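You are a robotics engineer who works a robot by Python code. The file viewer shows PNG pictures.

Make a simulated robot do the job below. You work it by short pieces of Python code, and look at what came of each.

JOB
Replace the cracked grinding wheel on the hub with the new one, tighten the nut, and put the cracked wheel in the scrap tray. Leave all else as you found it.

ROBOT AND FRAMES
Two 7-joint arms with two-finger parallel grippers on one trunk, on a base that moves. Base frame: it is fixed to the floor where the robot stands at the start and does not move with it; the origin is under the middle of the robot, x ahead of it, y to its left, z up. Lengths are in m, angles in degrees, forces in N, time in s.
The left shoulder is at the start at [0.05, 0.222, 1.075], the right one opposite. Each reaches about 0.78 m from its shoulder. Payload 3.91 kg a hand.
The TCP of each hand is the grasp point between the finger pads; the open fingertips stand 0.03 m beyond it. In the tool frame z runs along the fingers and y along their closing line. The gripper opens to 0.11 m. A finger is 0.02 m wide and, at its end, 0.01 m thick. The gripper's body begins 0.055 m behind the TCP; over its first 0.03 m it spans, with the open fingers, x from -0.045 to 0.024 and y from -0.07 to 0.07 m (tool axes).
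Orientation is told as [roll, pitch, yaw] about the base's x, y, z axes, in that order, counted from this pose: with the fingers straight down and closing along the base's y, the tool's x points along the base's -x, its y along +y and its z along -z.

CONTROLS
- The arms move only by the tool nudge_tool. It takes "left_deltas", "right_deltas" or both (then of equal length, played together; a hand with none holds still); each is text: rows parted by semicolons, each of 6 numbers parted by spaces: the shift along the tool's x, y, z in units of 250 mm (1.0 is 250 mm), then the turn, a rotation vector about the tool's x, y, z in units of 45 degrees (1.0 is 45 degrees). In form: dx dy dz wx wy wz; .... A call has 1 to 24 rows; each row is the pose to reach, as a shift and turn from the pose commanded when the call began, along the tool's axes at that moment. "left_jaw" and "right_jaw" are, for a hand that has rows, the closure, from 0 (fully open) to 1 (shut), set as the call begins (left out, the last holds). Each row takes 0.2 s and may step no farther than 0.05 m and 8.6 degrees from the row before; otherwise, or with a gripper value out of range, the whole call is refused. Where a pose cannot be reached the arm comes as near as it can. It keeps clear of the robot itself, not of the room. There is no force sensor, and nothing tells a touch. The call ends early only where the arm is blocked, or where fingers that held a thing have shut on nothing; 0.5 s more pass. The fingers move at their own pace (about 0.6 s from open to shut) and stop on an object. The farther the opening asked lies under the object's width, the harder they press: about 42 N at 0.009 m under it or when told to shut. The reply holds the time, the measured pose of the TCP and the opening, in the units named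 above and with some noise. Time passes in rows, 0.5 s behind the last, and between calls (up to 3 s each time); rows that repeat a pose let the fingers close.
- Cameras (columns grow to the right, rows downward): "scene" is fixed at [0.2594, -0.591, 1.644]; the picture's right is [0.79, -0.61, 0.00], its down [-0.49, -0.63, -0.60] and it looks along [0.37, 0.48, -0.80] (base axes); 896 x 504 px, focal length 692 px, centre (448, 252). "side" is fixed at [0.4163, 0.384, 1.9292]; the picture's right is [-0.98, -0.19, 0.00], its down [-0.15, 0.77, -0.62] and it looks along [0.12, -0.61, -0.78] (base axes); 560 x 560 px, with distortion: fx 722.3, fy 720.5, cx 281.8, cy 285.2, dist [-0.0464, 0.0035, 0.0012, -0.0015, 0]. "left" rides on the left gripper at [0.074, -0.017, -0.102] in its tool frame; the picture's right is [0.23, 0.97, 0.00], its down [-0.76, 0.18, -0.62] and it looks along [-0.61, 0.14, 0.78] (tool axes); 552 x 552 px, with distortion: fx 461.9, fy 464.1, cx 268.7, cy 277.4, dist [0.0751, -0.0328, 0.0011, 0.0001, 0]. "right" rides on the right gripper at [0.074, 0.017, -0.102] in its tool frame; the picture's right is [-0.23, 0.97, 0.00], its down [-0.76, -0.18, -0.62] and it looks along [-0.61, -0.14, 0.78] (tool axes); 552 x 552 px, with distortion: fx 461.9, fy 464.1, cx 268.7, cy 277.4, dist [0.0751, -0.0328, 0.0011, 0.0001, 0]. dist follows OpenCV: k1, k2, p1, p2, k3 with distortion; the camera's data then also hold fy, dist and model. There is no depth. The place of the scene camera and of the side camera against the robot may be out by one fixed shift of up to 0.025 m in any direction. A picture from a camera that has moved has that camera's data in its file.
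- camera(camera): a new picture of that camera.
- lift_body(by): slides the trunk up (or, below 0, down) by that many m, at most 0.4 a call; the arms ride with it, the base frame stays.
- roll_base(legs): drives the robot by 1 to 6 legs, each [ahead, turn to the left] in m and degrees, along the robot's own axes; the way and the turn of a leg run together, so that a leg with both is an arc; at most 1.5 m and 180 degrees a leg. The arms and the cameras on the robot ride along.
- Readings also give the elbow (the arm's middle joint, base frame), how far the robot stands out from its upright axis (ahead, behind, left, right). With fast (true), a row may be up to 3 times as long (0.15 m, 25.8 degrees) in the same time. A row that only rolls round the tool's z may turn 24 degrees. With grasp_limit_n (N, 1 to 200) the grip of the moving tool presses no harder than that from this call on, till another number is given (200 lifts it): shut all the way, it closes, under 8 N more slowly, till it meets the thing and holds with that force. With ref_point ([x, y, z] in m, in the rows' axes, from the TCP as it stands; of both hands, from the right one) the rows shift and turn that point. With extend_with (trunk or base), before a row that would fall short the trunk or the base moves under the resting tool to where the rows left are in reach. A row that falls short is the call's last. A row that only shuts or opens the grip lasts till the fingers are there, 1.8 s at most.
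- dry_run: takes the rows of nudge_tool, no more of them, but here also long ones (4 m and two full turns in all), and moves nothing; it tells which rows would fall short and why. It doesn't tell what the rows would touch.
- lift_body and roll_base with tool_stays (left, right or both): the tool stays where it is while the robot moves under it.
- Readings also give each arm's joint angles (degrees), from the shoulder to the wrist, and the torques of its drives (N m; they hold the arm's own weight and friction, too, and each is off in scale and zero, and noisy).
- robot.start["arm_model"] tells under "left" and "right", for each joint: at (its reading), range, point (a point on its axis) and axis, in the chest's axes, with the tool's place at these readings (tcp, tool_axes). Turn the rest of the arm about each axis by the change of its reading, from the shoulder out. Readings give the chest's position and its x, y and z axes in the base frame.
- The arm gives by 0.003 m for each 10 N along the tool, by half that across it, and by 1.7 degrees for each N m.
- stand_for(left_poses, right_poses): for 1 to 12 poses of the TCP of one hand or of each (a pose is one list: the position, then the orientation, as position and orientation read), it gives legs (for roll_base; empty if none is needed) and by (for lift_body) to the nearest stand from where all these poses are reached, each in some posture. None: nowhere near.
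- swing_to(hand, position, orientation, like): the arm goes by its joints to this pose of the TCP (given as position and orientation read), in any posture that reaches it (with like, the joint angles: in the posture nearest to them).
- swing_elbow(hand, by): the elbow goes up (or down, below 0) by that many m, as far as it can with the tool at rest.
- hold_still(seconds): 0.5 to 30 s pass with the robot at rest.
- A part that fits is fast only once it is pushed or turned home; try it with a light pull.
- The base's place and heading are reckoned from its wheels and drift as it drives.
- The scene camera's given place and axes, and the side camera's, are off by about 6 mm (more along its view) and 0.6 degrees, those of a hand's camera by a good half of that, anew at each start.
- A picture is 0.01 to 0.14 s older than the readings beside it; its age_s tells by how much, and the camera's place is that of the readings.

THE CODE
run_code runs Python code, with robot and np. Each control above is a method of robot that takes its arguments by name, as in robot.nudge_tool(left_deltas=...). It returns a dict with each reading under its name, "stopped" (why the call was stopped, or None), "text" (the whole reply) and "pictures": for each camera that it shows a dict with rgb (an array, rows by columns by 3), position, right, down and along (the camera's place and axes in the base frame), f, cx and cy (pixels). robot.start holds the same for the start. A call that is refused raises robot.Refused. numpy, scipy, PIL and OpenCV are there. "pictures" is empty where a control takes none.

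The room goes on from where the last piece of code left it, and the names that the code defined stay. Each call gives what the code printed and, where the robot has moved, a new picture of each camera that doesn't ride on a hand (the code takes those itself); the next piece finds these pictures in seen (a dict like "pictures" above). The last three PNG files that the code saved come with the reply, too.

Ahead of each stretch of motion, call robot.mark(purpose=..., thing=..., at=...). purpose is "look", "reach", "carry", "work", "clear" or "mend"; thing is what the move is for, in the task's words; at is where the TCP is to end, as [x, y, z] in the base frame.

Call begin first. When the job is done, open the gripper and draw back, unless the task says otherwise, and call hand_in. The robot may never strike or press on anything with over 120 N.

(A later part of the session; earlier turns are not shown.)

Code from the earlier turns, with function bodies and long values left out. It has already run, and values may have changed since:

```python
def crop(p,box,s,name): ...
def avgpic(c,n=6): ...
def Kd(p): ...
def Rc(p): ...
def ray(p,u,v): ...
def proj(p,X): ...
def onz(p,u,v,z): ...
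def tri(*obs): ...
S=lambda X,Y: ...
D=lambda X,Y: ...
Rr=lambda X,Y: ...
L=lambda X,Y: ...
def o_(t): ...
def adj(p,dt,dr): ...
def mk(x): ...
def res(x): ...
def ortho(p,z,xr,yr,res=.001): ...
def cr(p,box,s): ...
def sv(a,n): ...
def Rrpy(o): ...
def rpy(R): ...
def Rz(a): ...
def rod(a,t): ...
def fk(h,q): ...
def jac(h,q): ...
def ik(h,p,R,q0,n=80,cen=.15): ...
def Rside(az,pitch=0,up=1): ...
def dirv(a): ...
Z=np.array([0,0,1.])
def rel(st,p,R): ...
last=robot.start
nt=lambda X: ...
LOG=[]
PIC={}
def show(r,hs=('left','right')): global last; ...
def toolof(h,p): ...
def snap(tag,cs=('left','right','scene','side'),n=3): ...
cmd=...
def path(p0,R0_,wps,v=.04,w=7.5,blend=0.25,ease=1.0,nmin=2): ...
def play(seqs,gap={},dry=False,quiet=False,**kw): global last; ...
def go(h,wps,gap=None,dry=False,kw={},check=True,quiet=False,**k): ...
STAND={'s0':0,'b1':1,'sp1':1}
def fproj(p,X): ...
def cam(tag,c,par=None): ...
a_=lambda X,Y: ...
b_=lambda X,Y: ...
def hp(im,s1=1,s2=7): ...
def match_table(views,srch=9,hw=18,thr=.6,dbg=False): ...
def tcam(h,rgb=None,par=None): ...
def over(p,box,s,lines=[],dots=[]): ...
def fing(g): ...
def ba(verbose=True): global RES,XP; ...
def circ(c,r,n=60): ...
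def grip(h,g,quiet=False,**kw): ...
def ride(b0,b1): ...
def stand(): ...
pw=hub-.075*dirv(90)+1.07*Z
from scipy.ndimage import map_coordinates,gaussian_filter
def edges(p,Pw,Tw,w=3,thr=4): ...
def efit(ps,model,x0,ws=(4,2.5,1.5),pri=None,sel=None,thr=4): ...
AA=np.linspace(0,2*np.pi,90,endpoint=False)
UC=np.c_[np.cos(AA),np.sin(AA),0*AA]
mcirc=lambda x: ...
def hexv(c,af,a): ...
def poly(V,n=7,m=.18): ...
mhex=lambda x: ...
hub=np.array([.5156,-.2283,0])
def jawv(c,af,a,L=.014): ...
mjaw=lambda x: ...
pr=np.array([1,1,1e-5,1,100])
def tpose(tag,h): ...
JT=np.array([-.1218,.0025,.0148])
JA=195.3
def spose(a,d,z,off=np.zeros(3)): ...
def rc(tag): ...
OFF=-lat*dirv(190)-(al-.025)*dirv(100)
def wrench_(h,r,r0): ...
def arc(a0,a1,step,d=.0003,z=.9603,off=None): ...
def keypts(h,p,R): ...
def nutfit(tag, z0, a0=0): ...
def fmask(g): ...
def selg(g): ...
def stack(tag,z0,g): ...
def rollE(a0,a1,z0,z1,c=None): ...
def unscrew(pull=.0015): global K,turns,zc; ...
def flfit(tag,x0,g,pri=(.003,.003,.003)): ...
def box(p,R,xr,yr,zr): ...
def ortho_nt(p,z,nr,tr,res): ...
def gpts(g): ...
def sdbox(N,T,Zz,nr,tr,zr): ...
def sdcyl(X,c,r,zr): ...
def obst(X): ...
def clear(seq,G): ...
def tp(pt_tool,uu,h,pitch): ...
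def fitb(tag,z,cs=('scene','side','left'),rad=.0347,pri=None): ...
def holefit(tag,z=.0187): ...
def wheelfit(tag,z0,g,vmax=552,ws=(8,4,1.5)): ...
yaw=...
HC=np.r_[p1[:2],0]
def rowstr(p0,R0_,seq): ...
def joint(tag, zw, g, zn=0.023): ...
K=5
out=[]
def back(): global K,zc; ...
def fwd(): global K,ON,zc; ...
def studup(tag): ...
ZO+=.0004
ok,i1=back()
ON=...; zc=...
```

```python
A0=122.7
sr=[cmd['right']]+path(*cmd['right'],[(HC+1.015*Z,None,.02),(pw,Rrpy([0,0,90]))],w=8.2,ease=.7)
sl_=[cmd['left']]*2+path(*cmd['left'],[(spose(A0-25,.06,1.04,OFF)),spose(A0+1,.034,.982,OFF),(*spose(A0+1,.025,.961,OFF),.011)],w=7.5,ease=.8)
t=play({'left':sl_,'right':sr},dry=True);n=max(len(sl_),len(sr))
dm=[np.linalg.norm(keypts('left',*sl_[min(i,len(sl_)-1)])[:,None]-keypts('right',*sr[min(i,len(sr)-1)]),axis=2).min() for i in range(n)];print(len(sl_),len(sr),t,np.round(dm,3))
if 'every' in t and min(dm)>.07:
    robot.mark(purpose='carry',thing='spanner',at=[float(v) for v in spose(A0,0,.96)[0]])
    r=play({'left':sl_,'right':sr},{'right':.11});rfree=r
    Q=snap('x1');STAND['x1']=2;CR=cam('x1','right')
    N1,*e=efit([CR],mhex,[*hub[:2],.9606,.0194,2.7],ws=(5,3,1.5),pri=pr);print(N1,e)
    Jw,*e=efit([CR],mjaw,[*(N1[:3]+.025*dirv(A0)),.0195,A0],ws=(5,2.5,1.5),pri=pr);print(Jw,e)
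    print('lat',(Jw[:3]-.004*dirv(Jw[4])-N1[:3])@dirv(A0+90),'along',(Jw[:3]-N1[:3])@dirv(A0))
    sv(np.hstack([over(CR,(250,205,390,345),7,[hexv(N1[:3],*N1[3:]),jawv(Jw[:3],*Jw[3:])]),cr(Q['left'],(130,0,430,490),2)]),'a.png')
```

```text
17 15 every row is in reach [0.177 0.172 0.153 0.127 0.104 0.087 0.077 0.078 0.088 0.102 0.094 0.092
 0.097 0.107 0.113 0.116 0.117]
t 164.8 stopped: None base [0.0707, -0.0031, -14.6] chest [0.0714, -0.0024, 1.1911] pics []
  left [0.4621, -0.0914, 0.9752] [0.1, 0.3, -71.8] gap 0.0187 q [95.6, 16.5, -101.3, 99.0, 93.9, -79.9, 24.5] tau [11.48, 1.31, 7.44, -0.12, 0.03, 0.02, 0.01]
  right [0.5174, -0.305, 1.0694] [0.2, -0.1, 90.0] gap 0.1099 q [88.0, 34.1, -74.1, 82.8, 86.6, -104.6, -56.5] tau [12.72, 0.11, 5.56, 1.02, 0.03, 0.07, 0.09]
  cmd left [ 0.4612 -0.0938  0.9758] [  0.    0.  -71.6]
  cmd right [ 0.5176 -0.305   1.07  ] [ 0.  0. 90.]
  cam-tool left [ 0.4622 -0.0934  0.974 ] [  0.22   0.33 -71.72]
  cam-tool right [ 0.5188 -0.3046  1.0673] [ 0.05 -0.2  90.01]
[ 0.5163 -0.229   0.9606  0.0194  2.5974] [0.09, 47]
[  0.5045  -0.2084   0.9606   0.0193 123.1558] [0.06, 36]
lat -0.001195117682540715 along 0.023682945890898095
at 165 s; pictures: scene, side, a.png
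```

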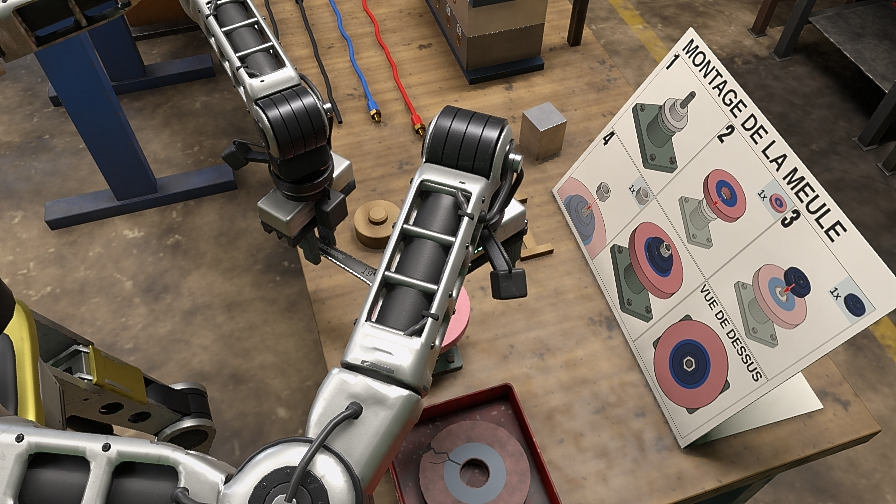

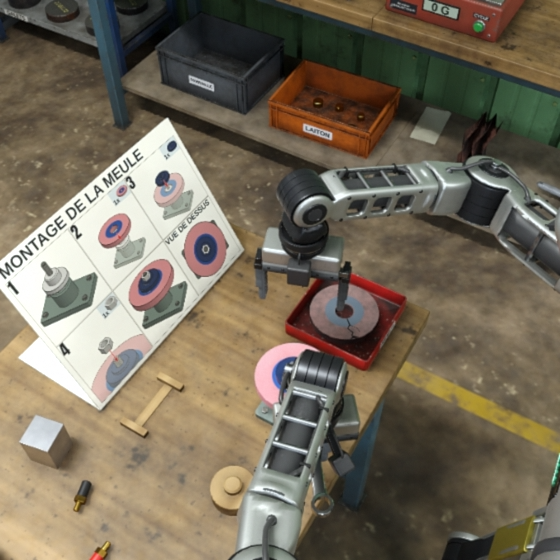

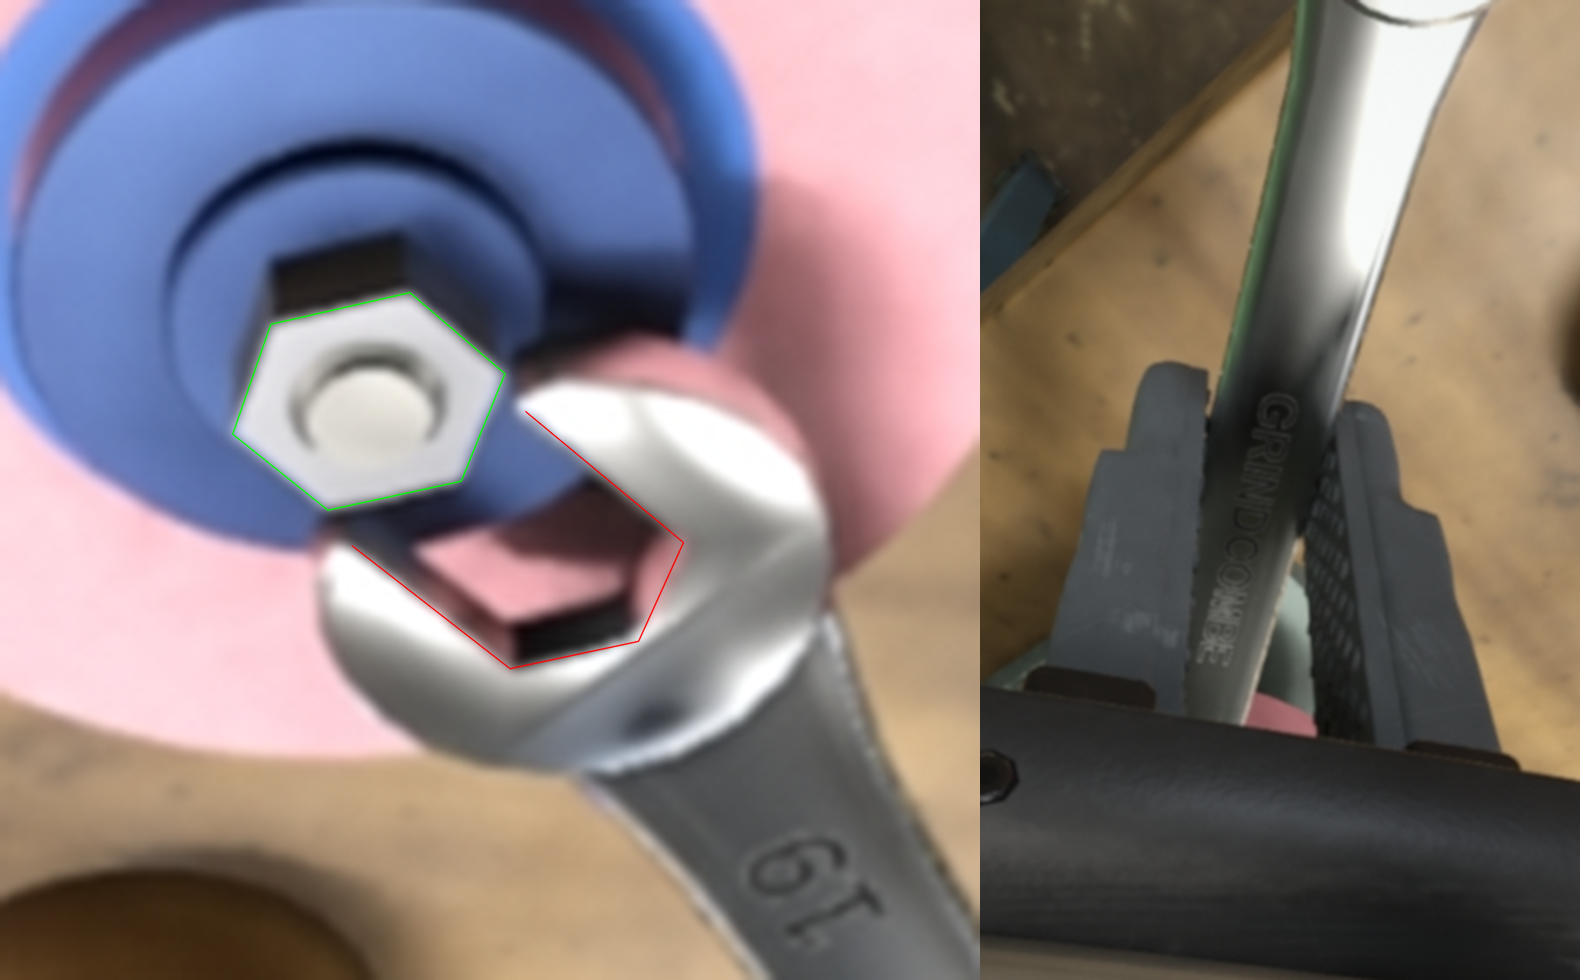

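```python
# keep the commanded jaw point as reference: where it must be for the real jaw to sit on the nut
Jc=cmd['left'][0]+cmd['left'][1]@JT;d_=(Jw[:3]-N1[:3]);OFF=(Jc-d_-hub)*[1,1,0]+.0001*dirv(A0+90);print(OFF)
A1=A0+.5
r=go('left',[spose(A1,.0215,.961,OFF),spose(A1,.0005,.9606,OFF)],v=.0045)
print(wrench_('left',r,rfree))
Q=snap('x2',('left','right'));sv(cr(rc('x2'),(250,205,390,345),6),'a.png')
```

```text
[-0.0018 -0.0009  0.    ]
t 166.8 stopped: None base [0.0707, -0.0031, -14.6] chest [0.0714, -0.0023, 1.1911] pics []
  left [0.4743, -0.112, 0.9747] [0.1, 0.3, -72.3] gap 0.0187 q [94.9, 12.9, -100.6, 92.7, 94.5, -80.8, 21.3] tau [12.32, 0.76, 7.95, -0.43, 0.13, -0.19, -0.09]
  cmd left [ 0.4737 -0.1137  0.9754] [  0.    0.  -72.1]
(array([ 1.1, -2.2,  2.3]), array([ 0.63,  0.3 , -0.1 ]))
  cam-tool left [ 0.4735 -0.1121  0.9753] [  0.07   0.43 -72.24]
  cam-tool right [ 0.5188 -0.3043  1.0672] [ 0.06 -0.2  89.99]
at 167 s; pictures: scene, side, a.png
```

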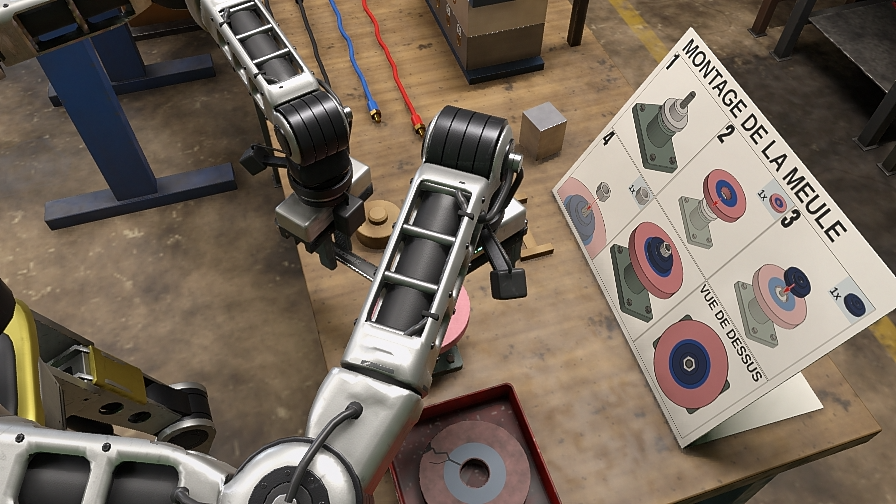

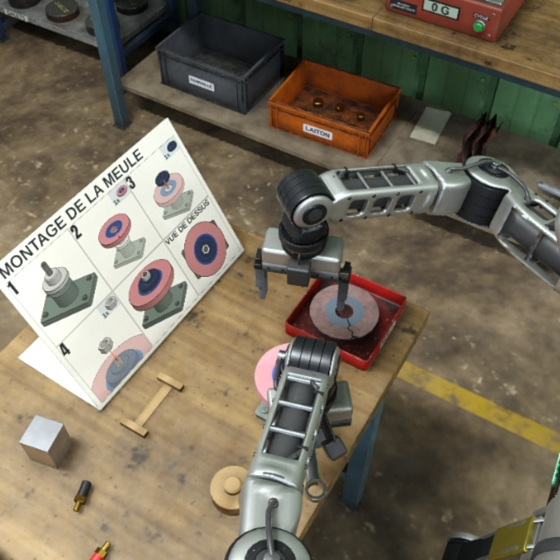

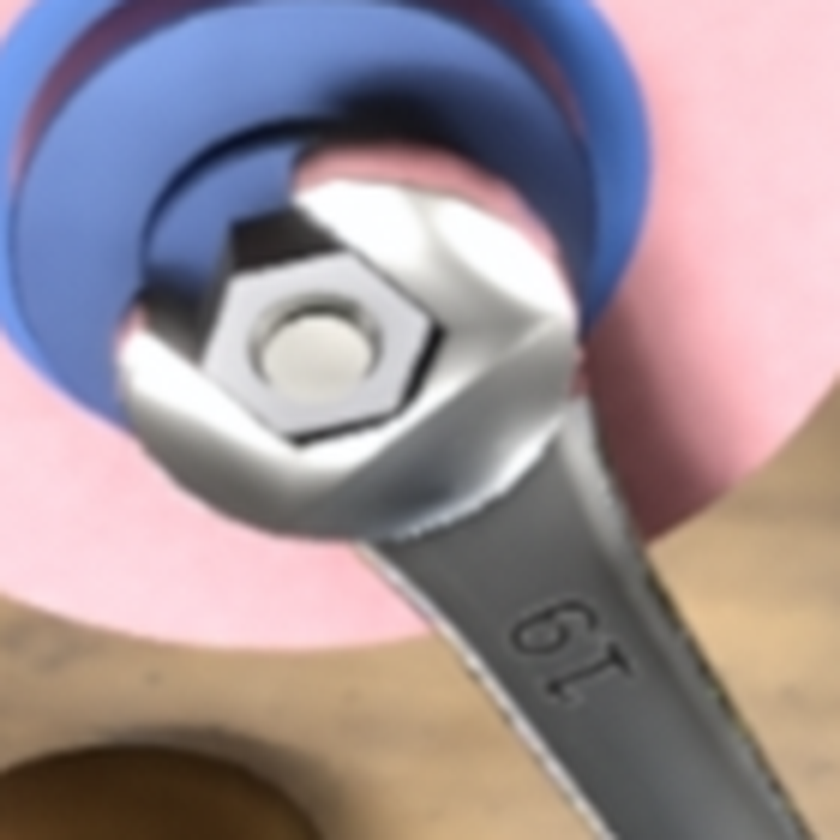

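```python
robot.mark(purpose='work',thing='nut',at=[float(v) for v in spose(78,0,.96)[0]])
print(play({'left':arc(A1,55,5,z=.9606)},dry=True))
# gravity model of the left arm from its free poses
def greg(q):
    p,R,ps,ax=fk('left',q);cols=[]
    for k,X in((3,ps[3]),(5,ps[5]),(7,p)):
        c=np.zeros(7);c[:k]=np.cross(ax[:k],X-ps[:k])[:,2];cols.append(c)
    return np.array(cols).T
def load(r,a):
    G=np.array([greg(l['left_joint angles']) for l in FREE]).reshape(-1,3);y=np.array([l['left_joint torques'] for l in FREE]).ravel();m=np.linalg.lstsq(G,y,rcond=None)[0]
    r0={'left_joint torques':np.array(rfree['left_joint torques'])+(greg(r['left_joint angles'])-greg(rfree['left_joint angles']))@m}
    f,mo=wrench_('left',r,r0);arm=np.array(r['left_position'])-hub;T=-(arm[0]*f[1]-arm[1]*f[0]+mo[2])
    lag=np.degrees(np.arctan2(arm[1],arm[0])-np.arctan2(*(cmd['left'][0]-hub)[1::-1]))
    print('a %.1f torque %.2f lag %.2f yaw lag %.2f gap %.4f'%(a,T,lag,r['left_orientation'][2]-(a-JA),r['left_finger_gap']),f,mo,r['stopped']);return T
FREE=[l for l in LOG if 9<l['clock']<19 or 30<l['clock']<36 or 80<l['clock']<88]+[rfree]
a=A1;r=play({'left':arc(a,97,3.8,d=0,z=.9606)},quiet=True);a=97;T=load(r,a)
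while T<1.2 and a>66 and not r['stopped']:
    r=play({'left':arc(a,a-3.5,2,d=0,z=.9605)},quiet=True);a-=3.5;T=load(r,a)
Q=snap('x3',('left','right'));sv(np.hstack([cr(rc('x3'),(230,205,370,345),6),cr(Q['left'],(130,0,430,420),2)]),'a.png')
```

```text
every row is in reach
a 97.0 torque 0.03 lag -0.16 yaw lag -0.40 gap 0.0187 [ 2.1 -2.8  0. ] [-0.23  0.04  0.26] None
a 93.5 torque 0.30 lag -0.03 yaw lag -0.20 gap 0.0187 [ 1.9 -5.   1.8] [0.19 0.46 0.04] None
a 90.0 torque 0.30 lag 0.27 yaw lag 0.30 gap 0.0187 [ 1.3 -4.4  0.8] [ 0.59  0.34 -0.02] None
a 86.5 torque 0.09 lag 0.30 yaw lag 0.10 gap 0.0187 [-0.2 -3.2 -0.8] [0.02 0.14 0.  ] None
a 83.0 torque 0.60 lag 0.34 yaw lag 0.30 gap 0.0187 [ 1.6 -6.6  0.7] [ 0.61  0.58 -0.14] None
a 79.5 torque 0.62 lag 0.38 yaw lag 0.40 gap 0.0187 [ 2.  -7.3  1. ] [ 0.39  0.61 -0.03] None
a 76.0 torque 0.55 lag 0.54 yaw lag 0.30 gap 0.0187 [ 0.2 -4.6  0.3] [-0.17  0.53 -0.27] None
a 72.5 torque 0.37 lag 0.57 yaw lag 0.30 gap 0.0187 [-0.1 -4.9 -0.5] [-0.24  0.19 -0.08] None
a 69.0 torque 1.07 lag 0.64 yaw lag 0.50 gap 0.0187 [ 2.9 -8.2 -0.4] [ 0.62  0.82 -0.21] None
a 65.5 torque 1.20 lag 0.95 yaw lag 0.50 gap 0.0187 [ 2.9 -7.9 -0.7] [ 0.63  0.83 -0.32] None
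  cam-tool left [ 0.5892 -0.1315  0.977 ] [   0.08    0.44 -129.33]
  cam-tool right [ 0.5185 -0.3023  1.068 ] [ 0.13 -0.16 90.02]
at 175 s; pictures: scene, side, a.png
```

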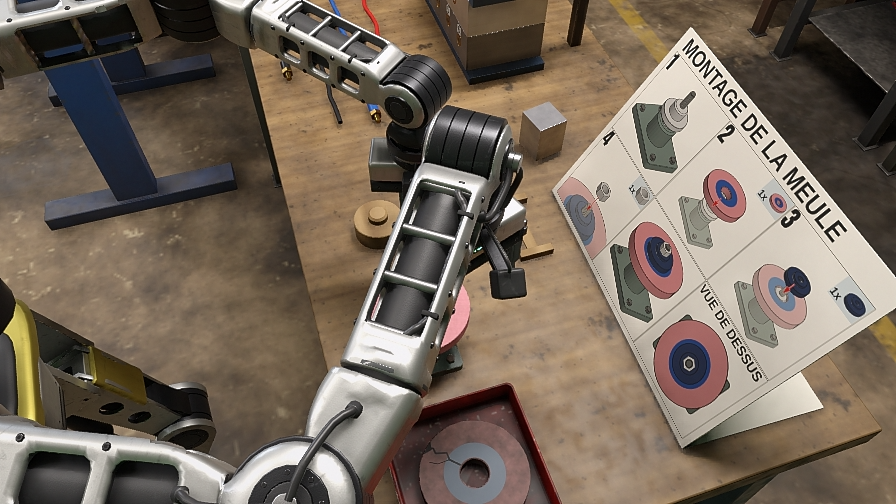

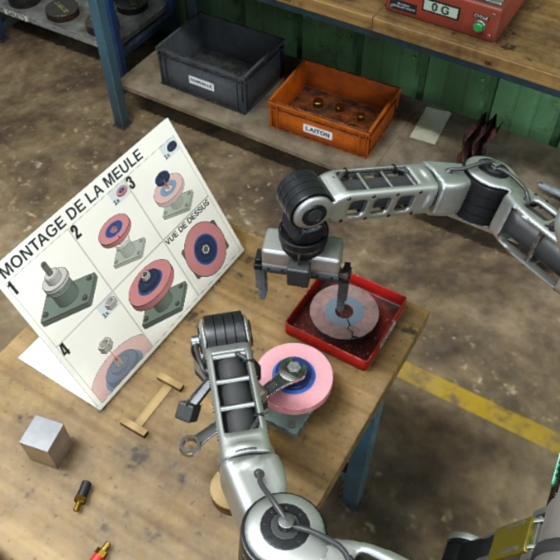

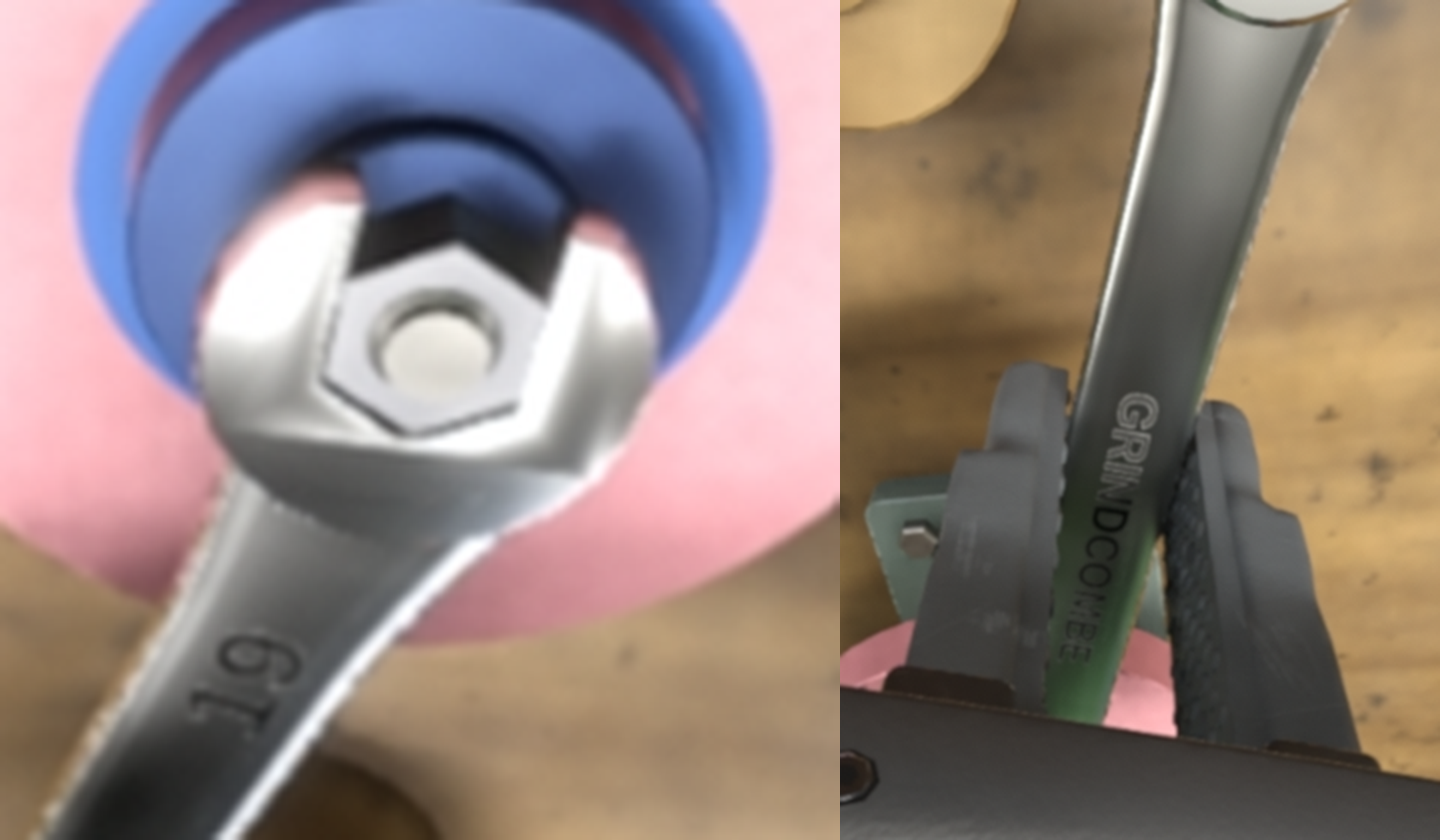

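```python
print(play({'left':arc(a,30,3,z=.9606)},dry=True),last['left_joint angles'])
def nutang(a):
    p=dict(CR,rgb=avgpic('right',3)['rgb']);x,*e=efit([p],mhex,[*N1[:3],.0194,a+1.5],ws=(1.5,1),pri=np.array([3e-4,3e-4,1e-5,2e-4,100]));return round(x[4],1),e
print(nutang(a))
for i in range(3):
    r=play({'left':arc(a,a-3,1.5,d=.0002,z=.9605)},quiet=True);a-=3;T=load(r,a);print(nutang(a))
    if T>2.2 or r['stopped']: break
Q=snap('x4',('left','right'));sv(np.hstack([cr(rc('x4'),(230,205,370,345),6),cr(Q['left'],(130,0,430,420),2)]),'a.png')
```

```text
left hand would fall short: row 10, 11, 12 (row 10: the arm is stretched; short by 0.006 m and 3.0 degrees; no clear posture reaches the last pose from here; it does with the base 0.1 m ahead and 0.0 to the left; it does with the tool turned by [-15.0, -26.0, 0.0] degrees about the base axes; with extend_with the robot looks for a place from which the rows are in reach) [91.6, 4.2, -98.8, 58.3, 95.5, -83.7, -61.0]
(np.float64(68.4), [0.08, 39])
a 62.5 torque 1.31 lag 1.60 yaw lag 1.00 gap 0.0187 [ 3.  -7.6 -1.6] [ 0.71  0.88 -0.43] None
(np.float64(64.4), [0.06, 32])
a 59.5 torque 0.68 lag 1.23 yaw lag 0.50 gap 0.0187 [ 0.8 -3.2  0.5] [-0.18  0.25 -0.34] None
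(np.float64(63.8), [0.23, 32])
a 56.5 torque 1.45 lag 1.68 yaw lag 0.50 gap 0.0187 [ 4.1 -7.5  0.6] [ 0.59  0.83 -0.43] None
(np.float64(59.5), [0.08, 36])
  cam-tool left [ 0.6029 -0.1444  0.9764] [   0.03    0.42 -138.26]
  cam-tool right [ 0.5185 -0.3022  1.0682] [ 0.12 -0.16 90.04]
at 178 s; pictures: scene, side, a.png
```

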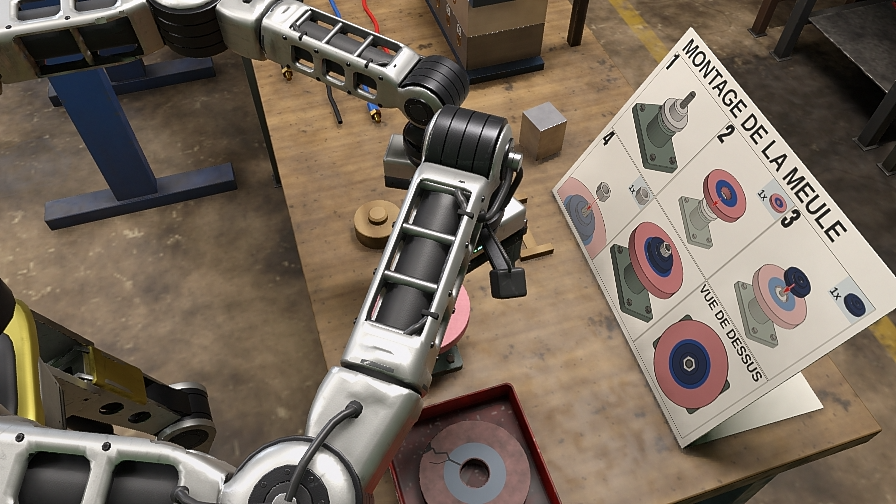

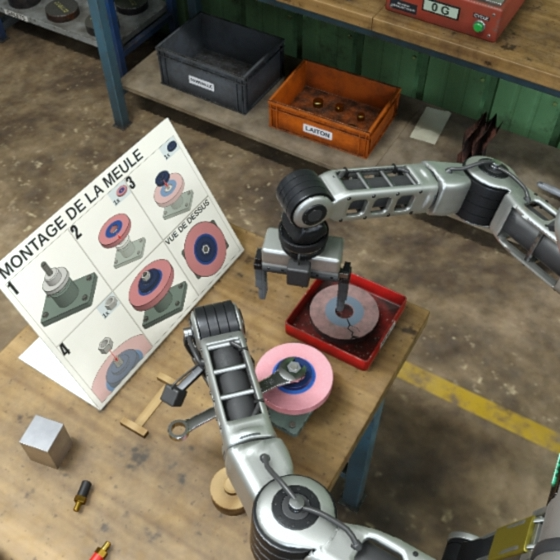

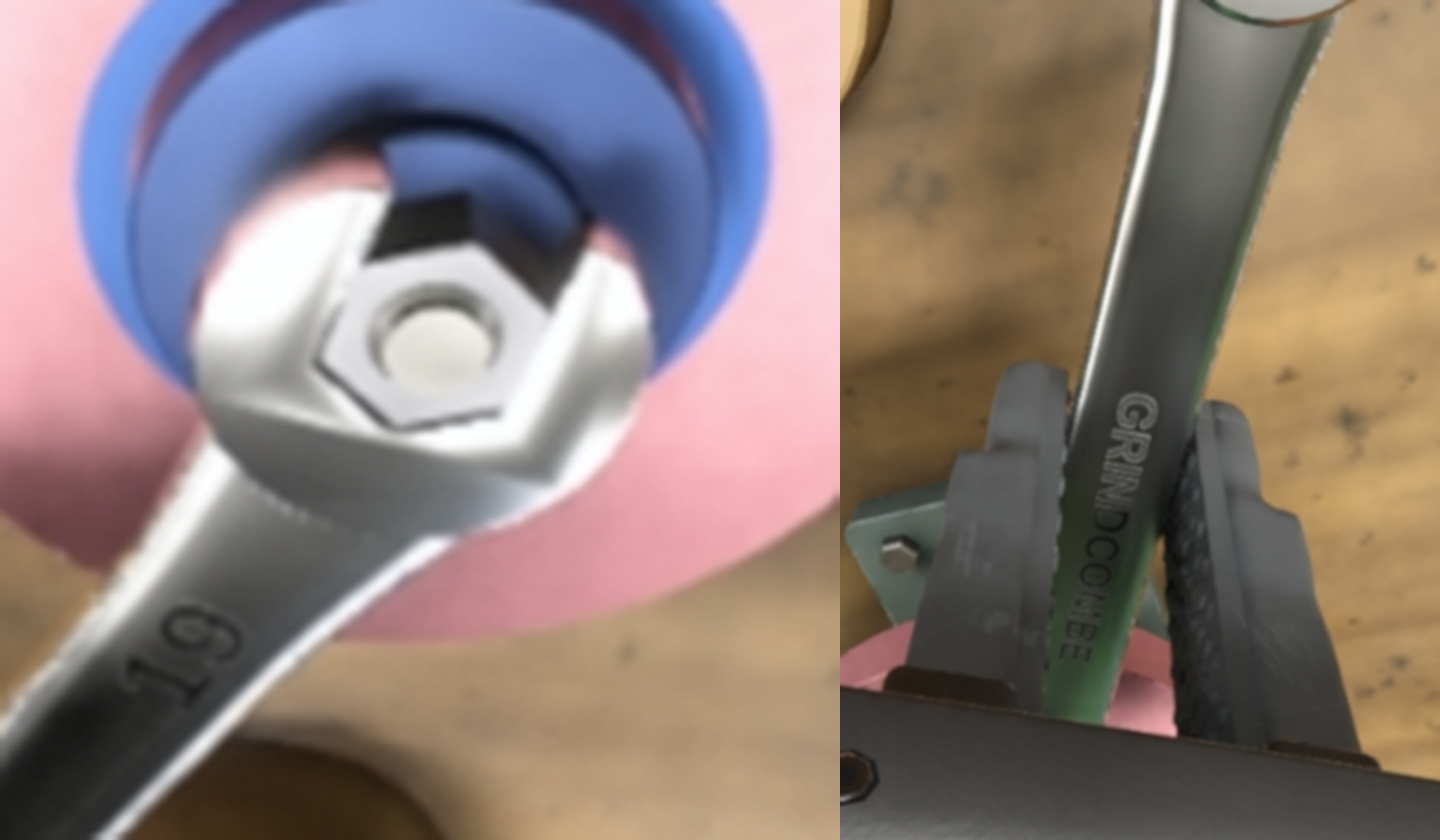

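```python
for i in range(4):
    r=play({'left':arc(a,a-3.8,1.9,d=.0002,z=.9604)},quiet=True);a-=3.8;T=load(r,a);print(nutang(a),r['left_joint angles'],r['left_joint torques'])
    if T>2.5 or r['stopped']: break
Q=snap('x5',('left','right'));sv(np.hstack([cr(rc('x5'),(220,195,370,345),5.6),cr(Q['left'],(130,0,430,420),2)]),'a.png')
```

```text
a 52.7 torque 1.62 lag 1.12 yaw lag 0.50 gap 0.0187 [  4.3 -10.   -2. ] [ 0.35  0.68 -0.34] None
(np.float64(54.2), [0.17, 30]) [90.1, -2.9, -97.4, 43.9, 95.2, -85.1, -80.8] [14.67, -2.51, 6.8, 0.39, 0.49, 1.46, -0.34]
a 48.9 torque 1.37 lag 1.65 yaw lag 0.60 gap 0.0187 [ 3.7 -7.9 -0.3] [ 0.13  0.44 -0.33] None
(np.float64(51.2), [0.17, 32]) [89.7, -5.6, -97.0, 38.7, 95.0, -85.5, -87.0] [15.93, -1.82, 6.2, 0.34, 0.35, 1.39, -0.33]
a 45.1 torque 1.65 lag 1.62 yaw lag 0.90 gap 0.0187 [ 4.7 -8.8 -2.2] [ 0.26  0.46 -0.44] None
(np.float64(45.8), [0.11, 27]) [89.2, -8.7, -96.6, 32.7, 94.9, -86.0, -93.5] [15.16, -2.12, 5.36, 0.52, 0.32, 1.46, -0.44]
a 41.3 torque 2.02 lag 1.59 yaw lag 0.80 gap 0.0190 [ 6.5 -9.9 -0.5] [ 0.48  0.88 -0.57] None
(np.float64(43.9), [0.15, 30]) [88.6, -13.3, -96.2, 23.8, 94.7, -86.6, -101.6] [16.1, -2.68, 4.56, 0.41, 0.46, 1.34, -0.58]
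  cam-tool left [ 0.622  -0.17    0.9751] [  -0.27   -0.02 -153.27]
  cam-tool right [ 0.5184 -0.3023  1.0682] [ 0.12 -0.16 90.03]
at 181 s; pictures: scene, side, a.png
```

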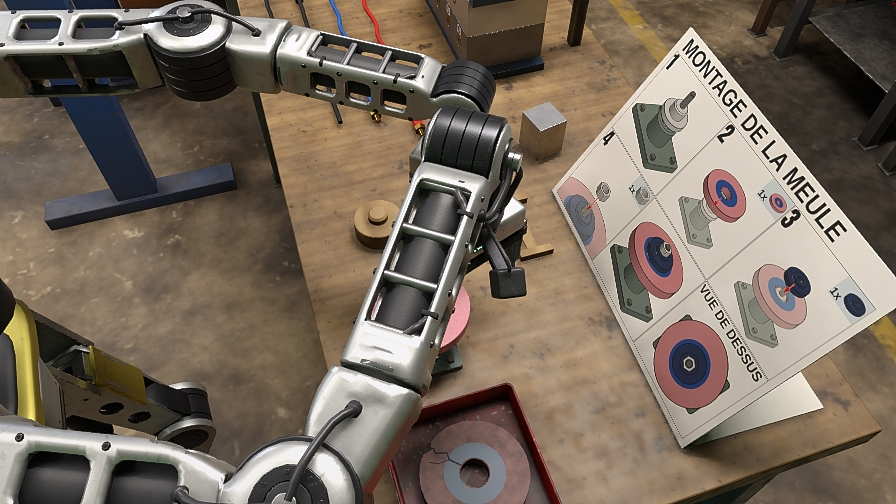

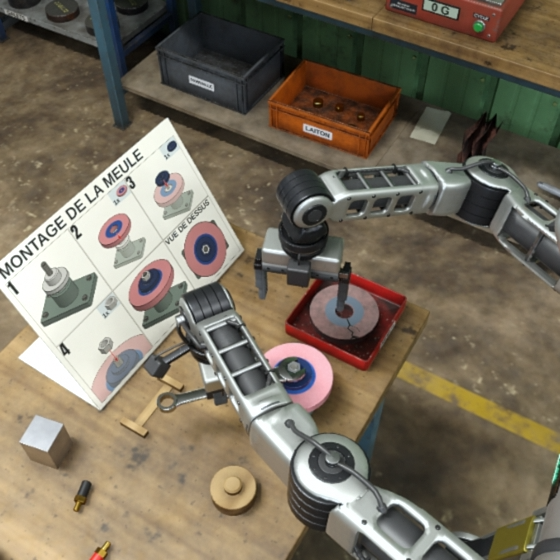

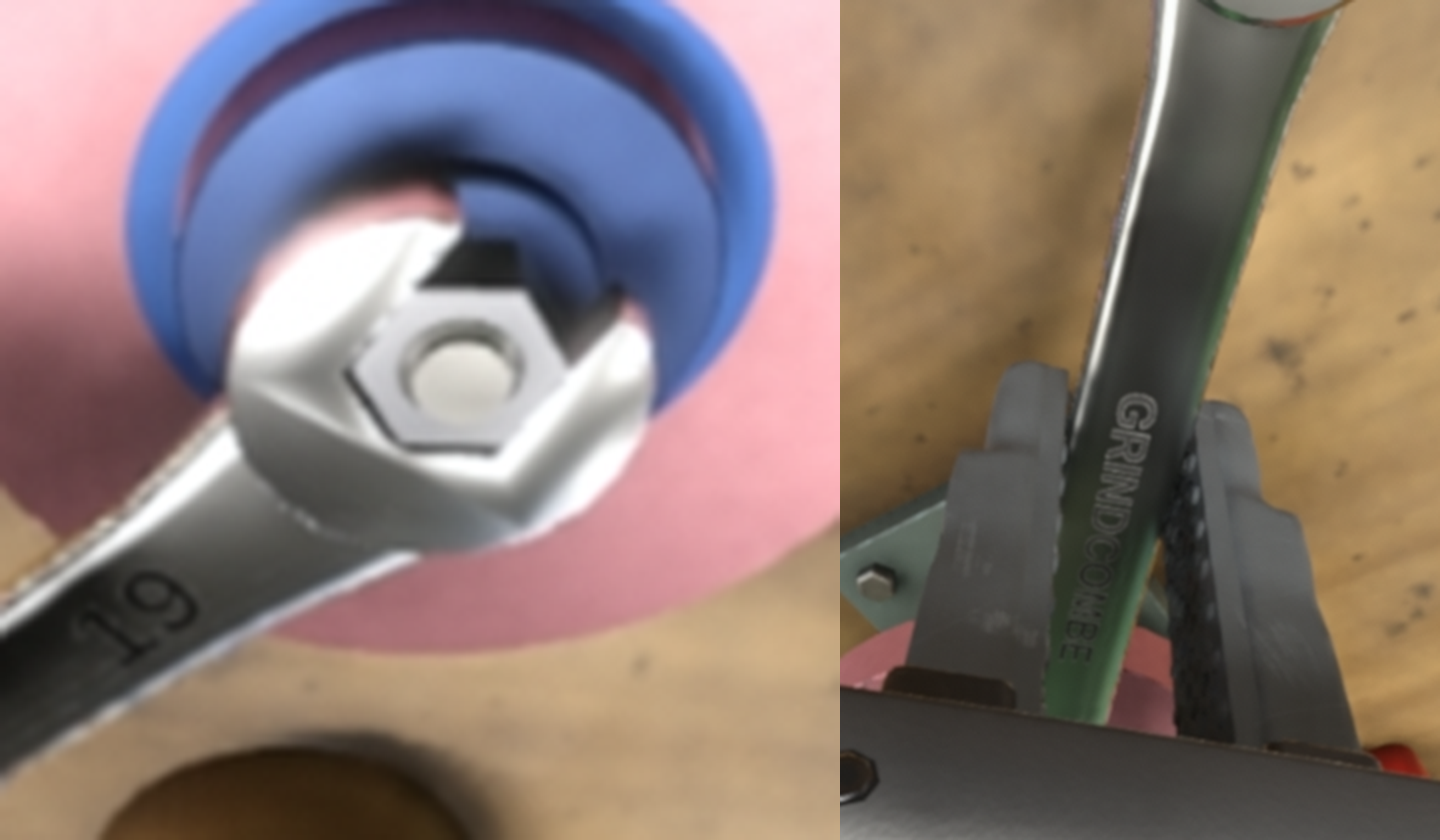

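```python
an=43.3;A0=an+60
robot.mark(purpose='work',thing='nut',at=[float(v) for v in spose(A0,0,.96)[0]])
wp=[(*spose(an+.5,.001,.9606,OFF),.005),(*spose(an+.5,.029,.9612,OFF),.011),spose(an+20,.034,.962,OFF),spose(an+40,.034,.962,OFF),spose(A0+.5,.031,.9615,OFF),(*spose(A0+.5,.025,.961,OFF),.006)]
r=go('left',wp,v=.03,w=7.5,blend=.15);rfree=r;FREE.append(r)
Q=snap('y1');STAND['y1']=2;CR=cam('y1','right')
N1,*e=efit([CR],mhex,[*hub[:2],.9603,.0194,an],ws=(5,3,1.5),pri=pr);print(N1,e);A0=N1[4]+60
Jw,*e=efit([CR],mjaw,[*(N1[:3]+.025*dirv(A0)+.0005*Z),.0195,A0],ws=(5,2.5,1.5),pri=pr);print(Jw,e)
print('lat',(Jw[:3]-.004*dirv(Jw[4])-N1[:3])@dirv(A0+90),'along',(Jw[:3]-N1[:3])@dirv(A0))
sv(np.hstack([over(CR,(245,205,375,345),7,[hexv(N1[:3],*N1[3:]),jawv(Jw[:3],*Jw[3:])]),cr(PIC['w1']['right'],(245,205,375,345),7)]),'a.png')
```

```text
t 184.0 stopped: None base [0.0707, -0.0031, -14.6] chest [0.0711, -0.0017, 1.1926] pics []
  left [0.5087, -0.0809, 0.977] [0.0, 0.3, -91.2] gap 0.0186 q [93.9, 18.8, -99.7, 91.8, 93.4, -81.7, -4.3] tau [12.44, 0.77, 7.8, -0.37, 0.05, -0.01, -0.06]
  cmd left [ 0.5085 -0.0831  0.9758] [  0.    0.  -91.5]
  cam-tool left [ 0.5094 -0.0811  0.9771] [  0.1    0.33 -91.34]
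  cam-tool right [ 0.5185 -0.3027  1.068 ] [ 0.12 -0.19 90.03]
[ 0.5157 -0.2269  0.9603  0.0194 45.1998] [0.09, 47]
[  0.5103  -0.2008   0.9608   0.0196 103.728 ] [0.12, 41]
lat -0.0014601313352821709 along 0.026657876824104237
at 184 s; pictures: scene, side, a.png
```

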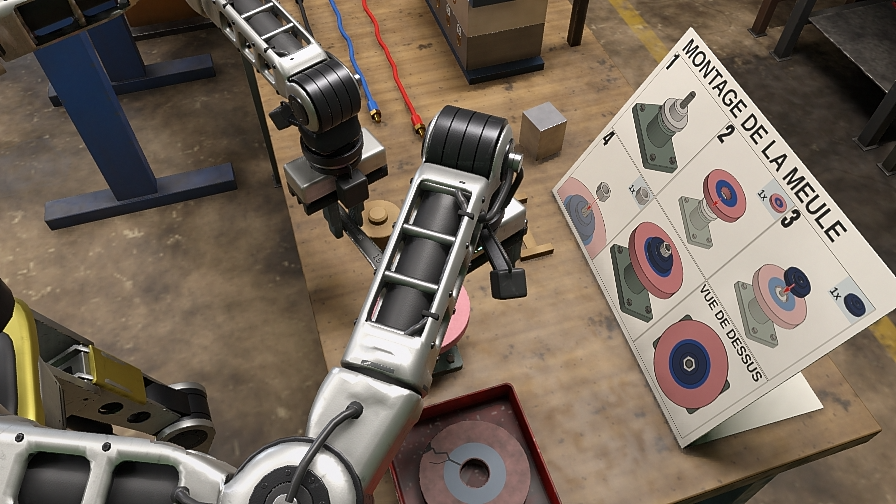

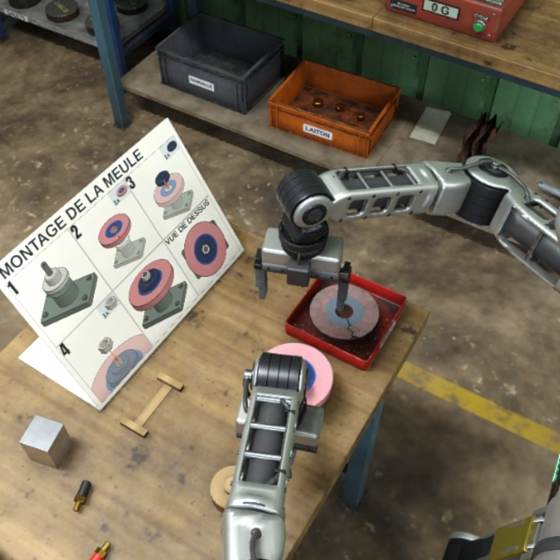

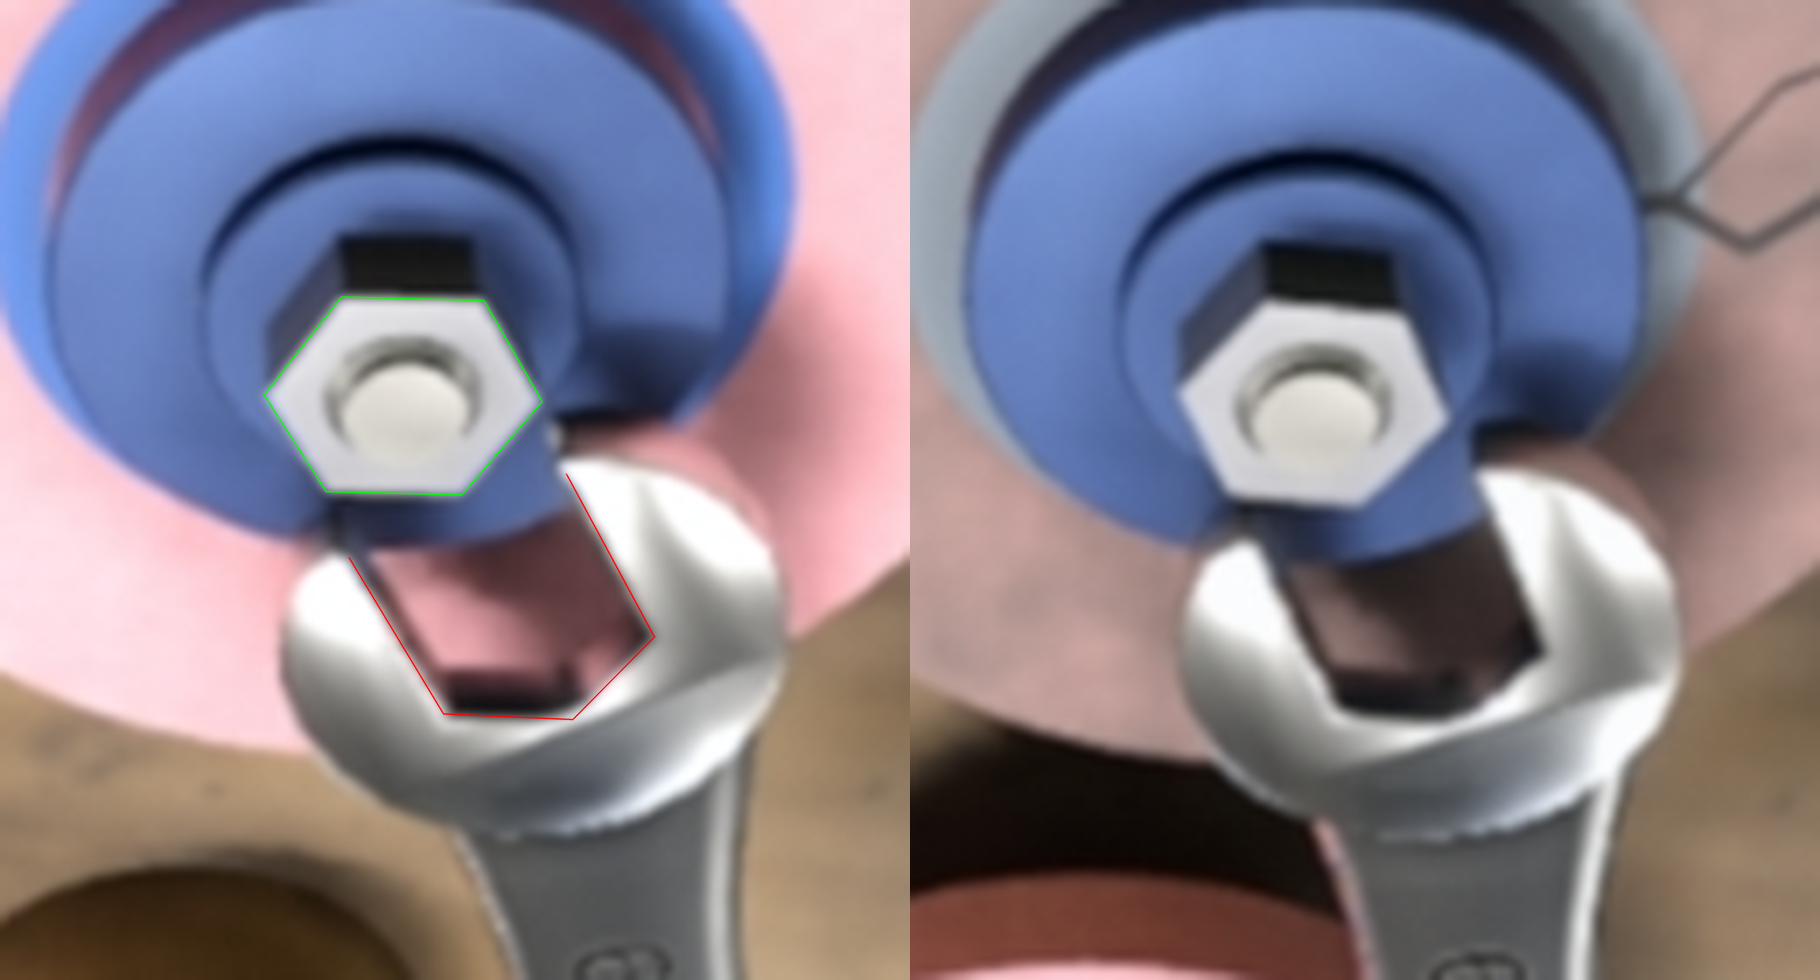

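```python
Jc=cmd['left'][0]+cmd['left'][1]@JT;d_=.0259*dirv(A0)-.00125*dirv(A0+90);OFF=(Jc-d_-hub)*[1,1,0];print(OFF)
a=A0+.1
r=go('left',[spose(a,.0215,.9603,OFF),spose(a,.0003,.9598,OFF)],v=.0045);T=load(r,a);print(r['left_position'],cmd['left'][0])
Q=snap('y2',('right',));i1=cr(rc('y2'),(235,200,375,340),6)
f_,m_=wrench_('left',r,rfree)
if np.linalg.norm(f_)<12 and np.linalg.norm((np.array(r['left_position'])-cmd['left'][0])[:2])<.0045:
    for da in(7,7,7):
        r=play({'left':arc(a,a-da,1.8,d=0,z=.9598)},quiet=True);a-=da;T=load(r,a);print(nutang(a))
        if T>3 or r['stopped']: break
Q=snap('y3',('left','right'));sv(np.hstack([i1,cr(rc('y3'),(235,200,375,340),6)]),'a.png')
```

```text
[-0.0022 -0.002   0.    ]
t 185.8 stopped: None base [0.0707, -0.0031, -14.6] chest [0.0713, -0.0026, 1.1904] pics []
  left [0.5091, -0.1049, 0.9743] [0.0, 0.5, -90.0] gap 0.0186 q [94.3, 13.6, -100.5, 86.1, 94.8, -81.4, -3.6] tau [12.68, -1.53, 9.05, -0.04, 0.38, 0.93, -0.35]
  cmd left [ 0.5108 -0.1082  0.9746] [  0.   0. -90.]
a 105.3 torque 0.21 lag 0.73 yaw lag 0.00 gap 0.0186 [-0.2 -6.3  0.1] [ 0.12  0.27 -0.28] None
[0.5091, -0.1049, 0.9743] [ 0.5108 -0.1082  0.9746]
  cam-tool right [ 0.5187 -0.3022  1.0683] [ 0.11 -0.17 90.04]
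a 98.3 torque 1.50 lag 1.55 yaw lag 1.00 gap 0.0186 [ 5.4 -6.9 -0.1] [-0.26  0.17 -0.79] None
(np.float64(102.0), [0.18, 43])
a 91.3 torque 1.78 lag 1.55 yaw lag 1.00 gap 0.0186 [ 6.4 -6.8 -0.1] [-0.15  0.29 -0.86] None
(np.float64(93.2), [0.27, 40])
a 84.3 torque 1.84 lag 2.07 yaw lag 1.30 gap 0.0186 [ 5.9 -8.  -2.5] [-0.78 -0.05 -0.86] None
(np.float64(84.1), [0.21, 27])
  cam-tool left [ 0.5513 -0.1125  0.9737] [  -0.35    0.3  -109.79]
  cam-tool right [ 0.517  -0.3033  1.0676] [ 0.04 -0.14 90.01]
at 189 s; pictures: scene, side, a.png
```

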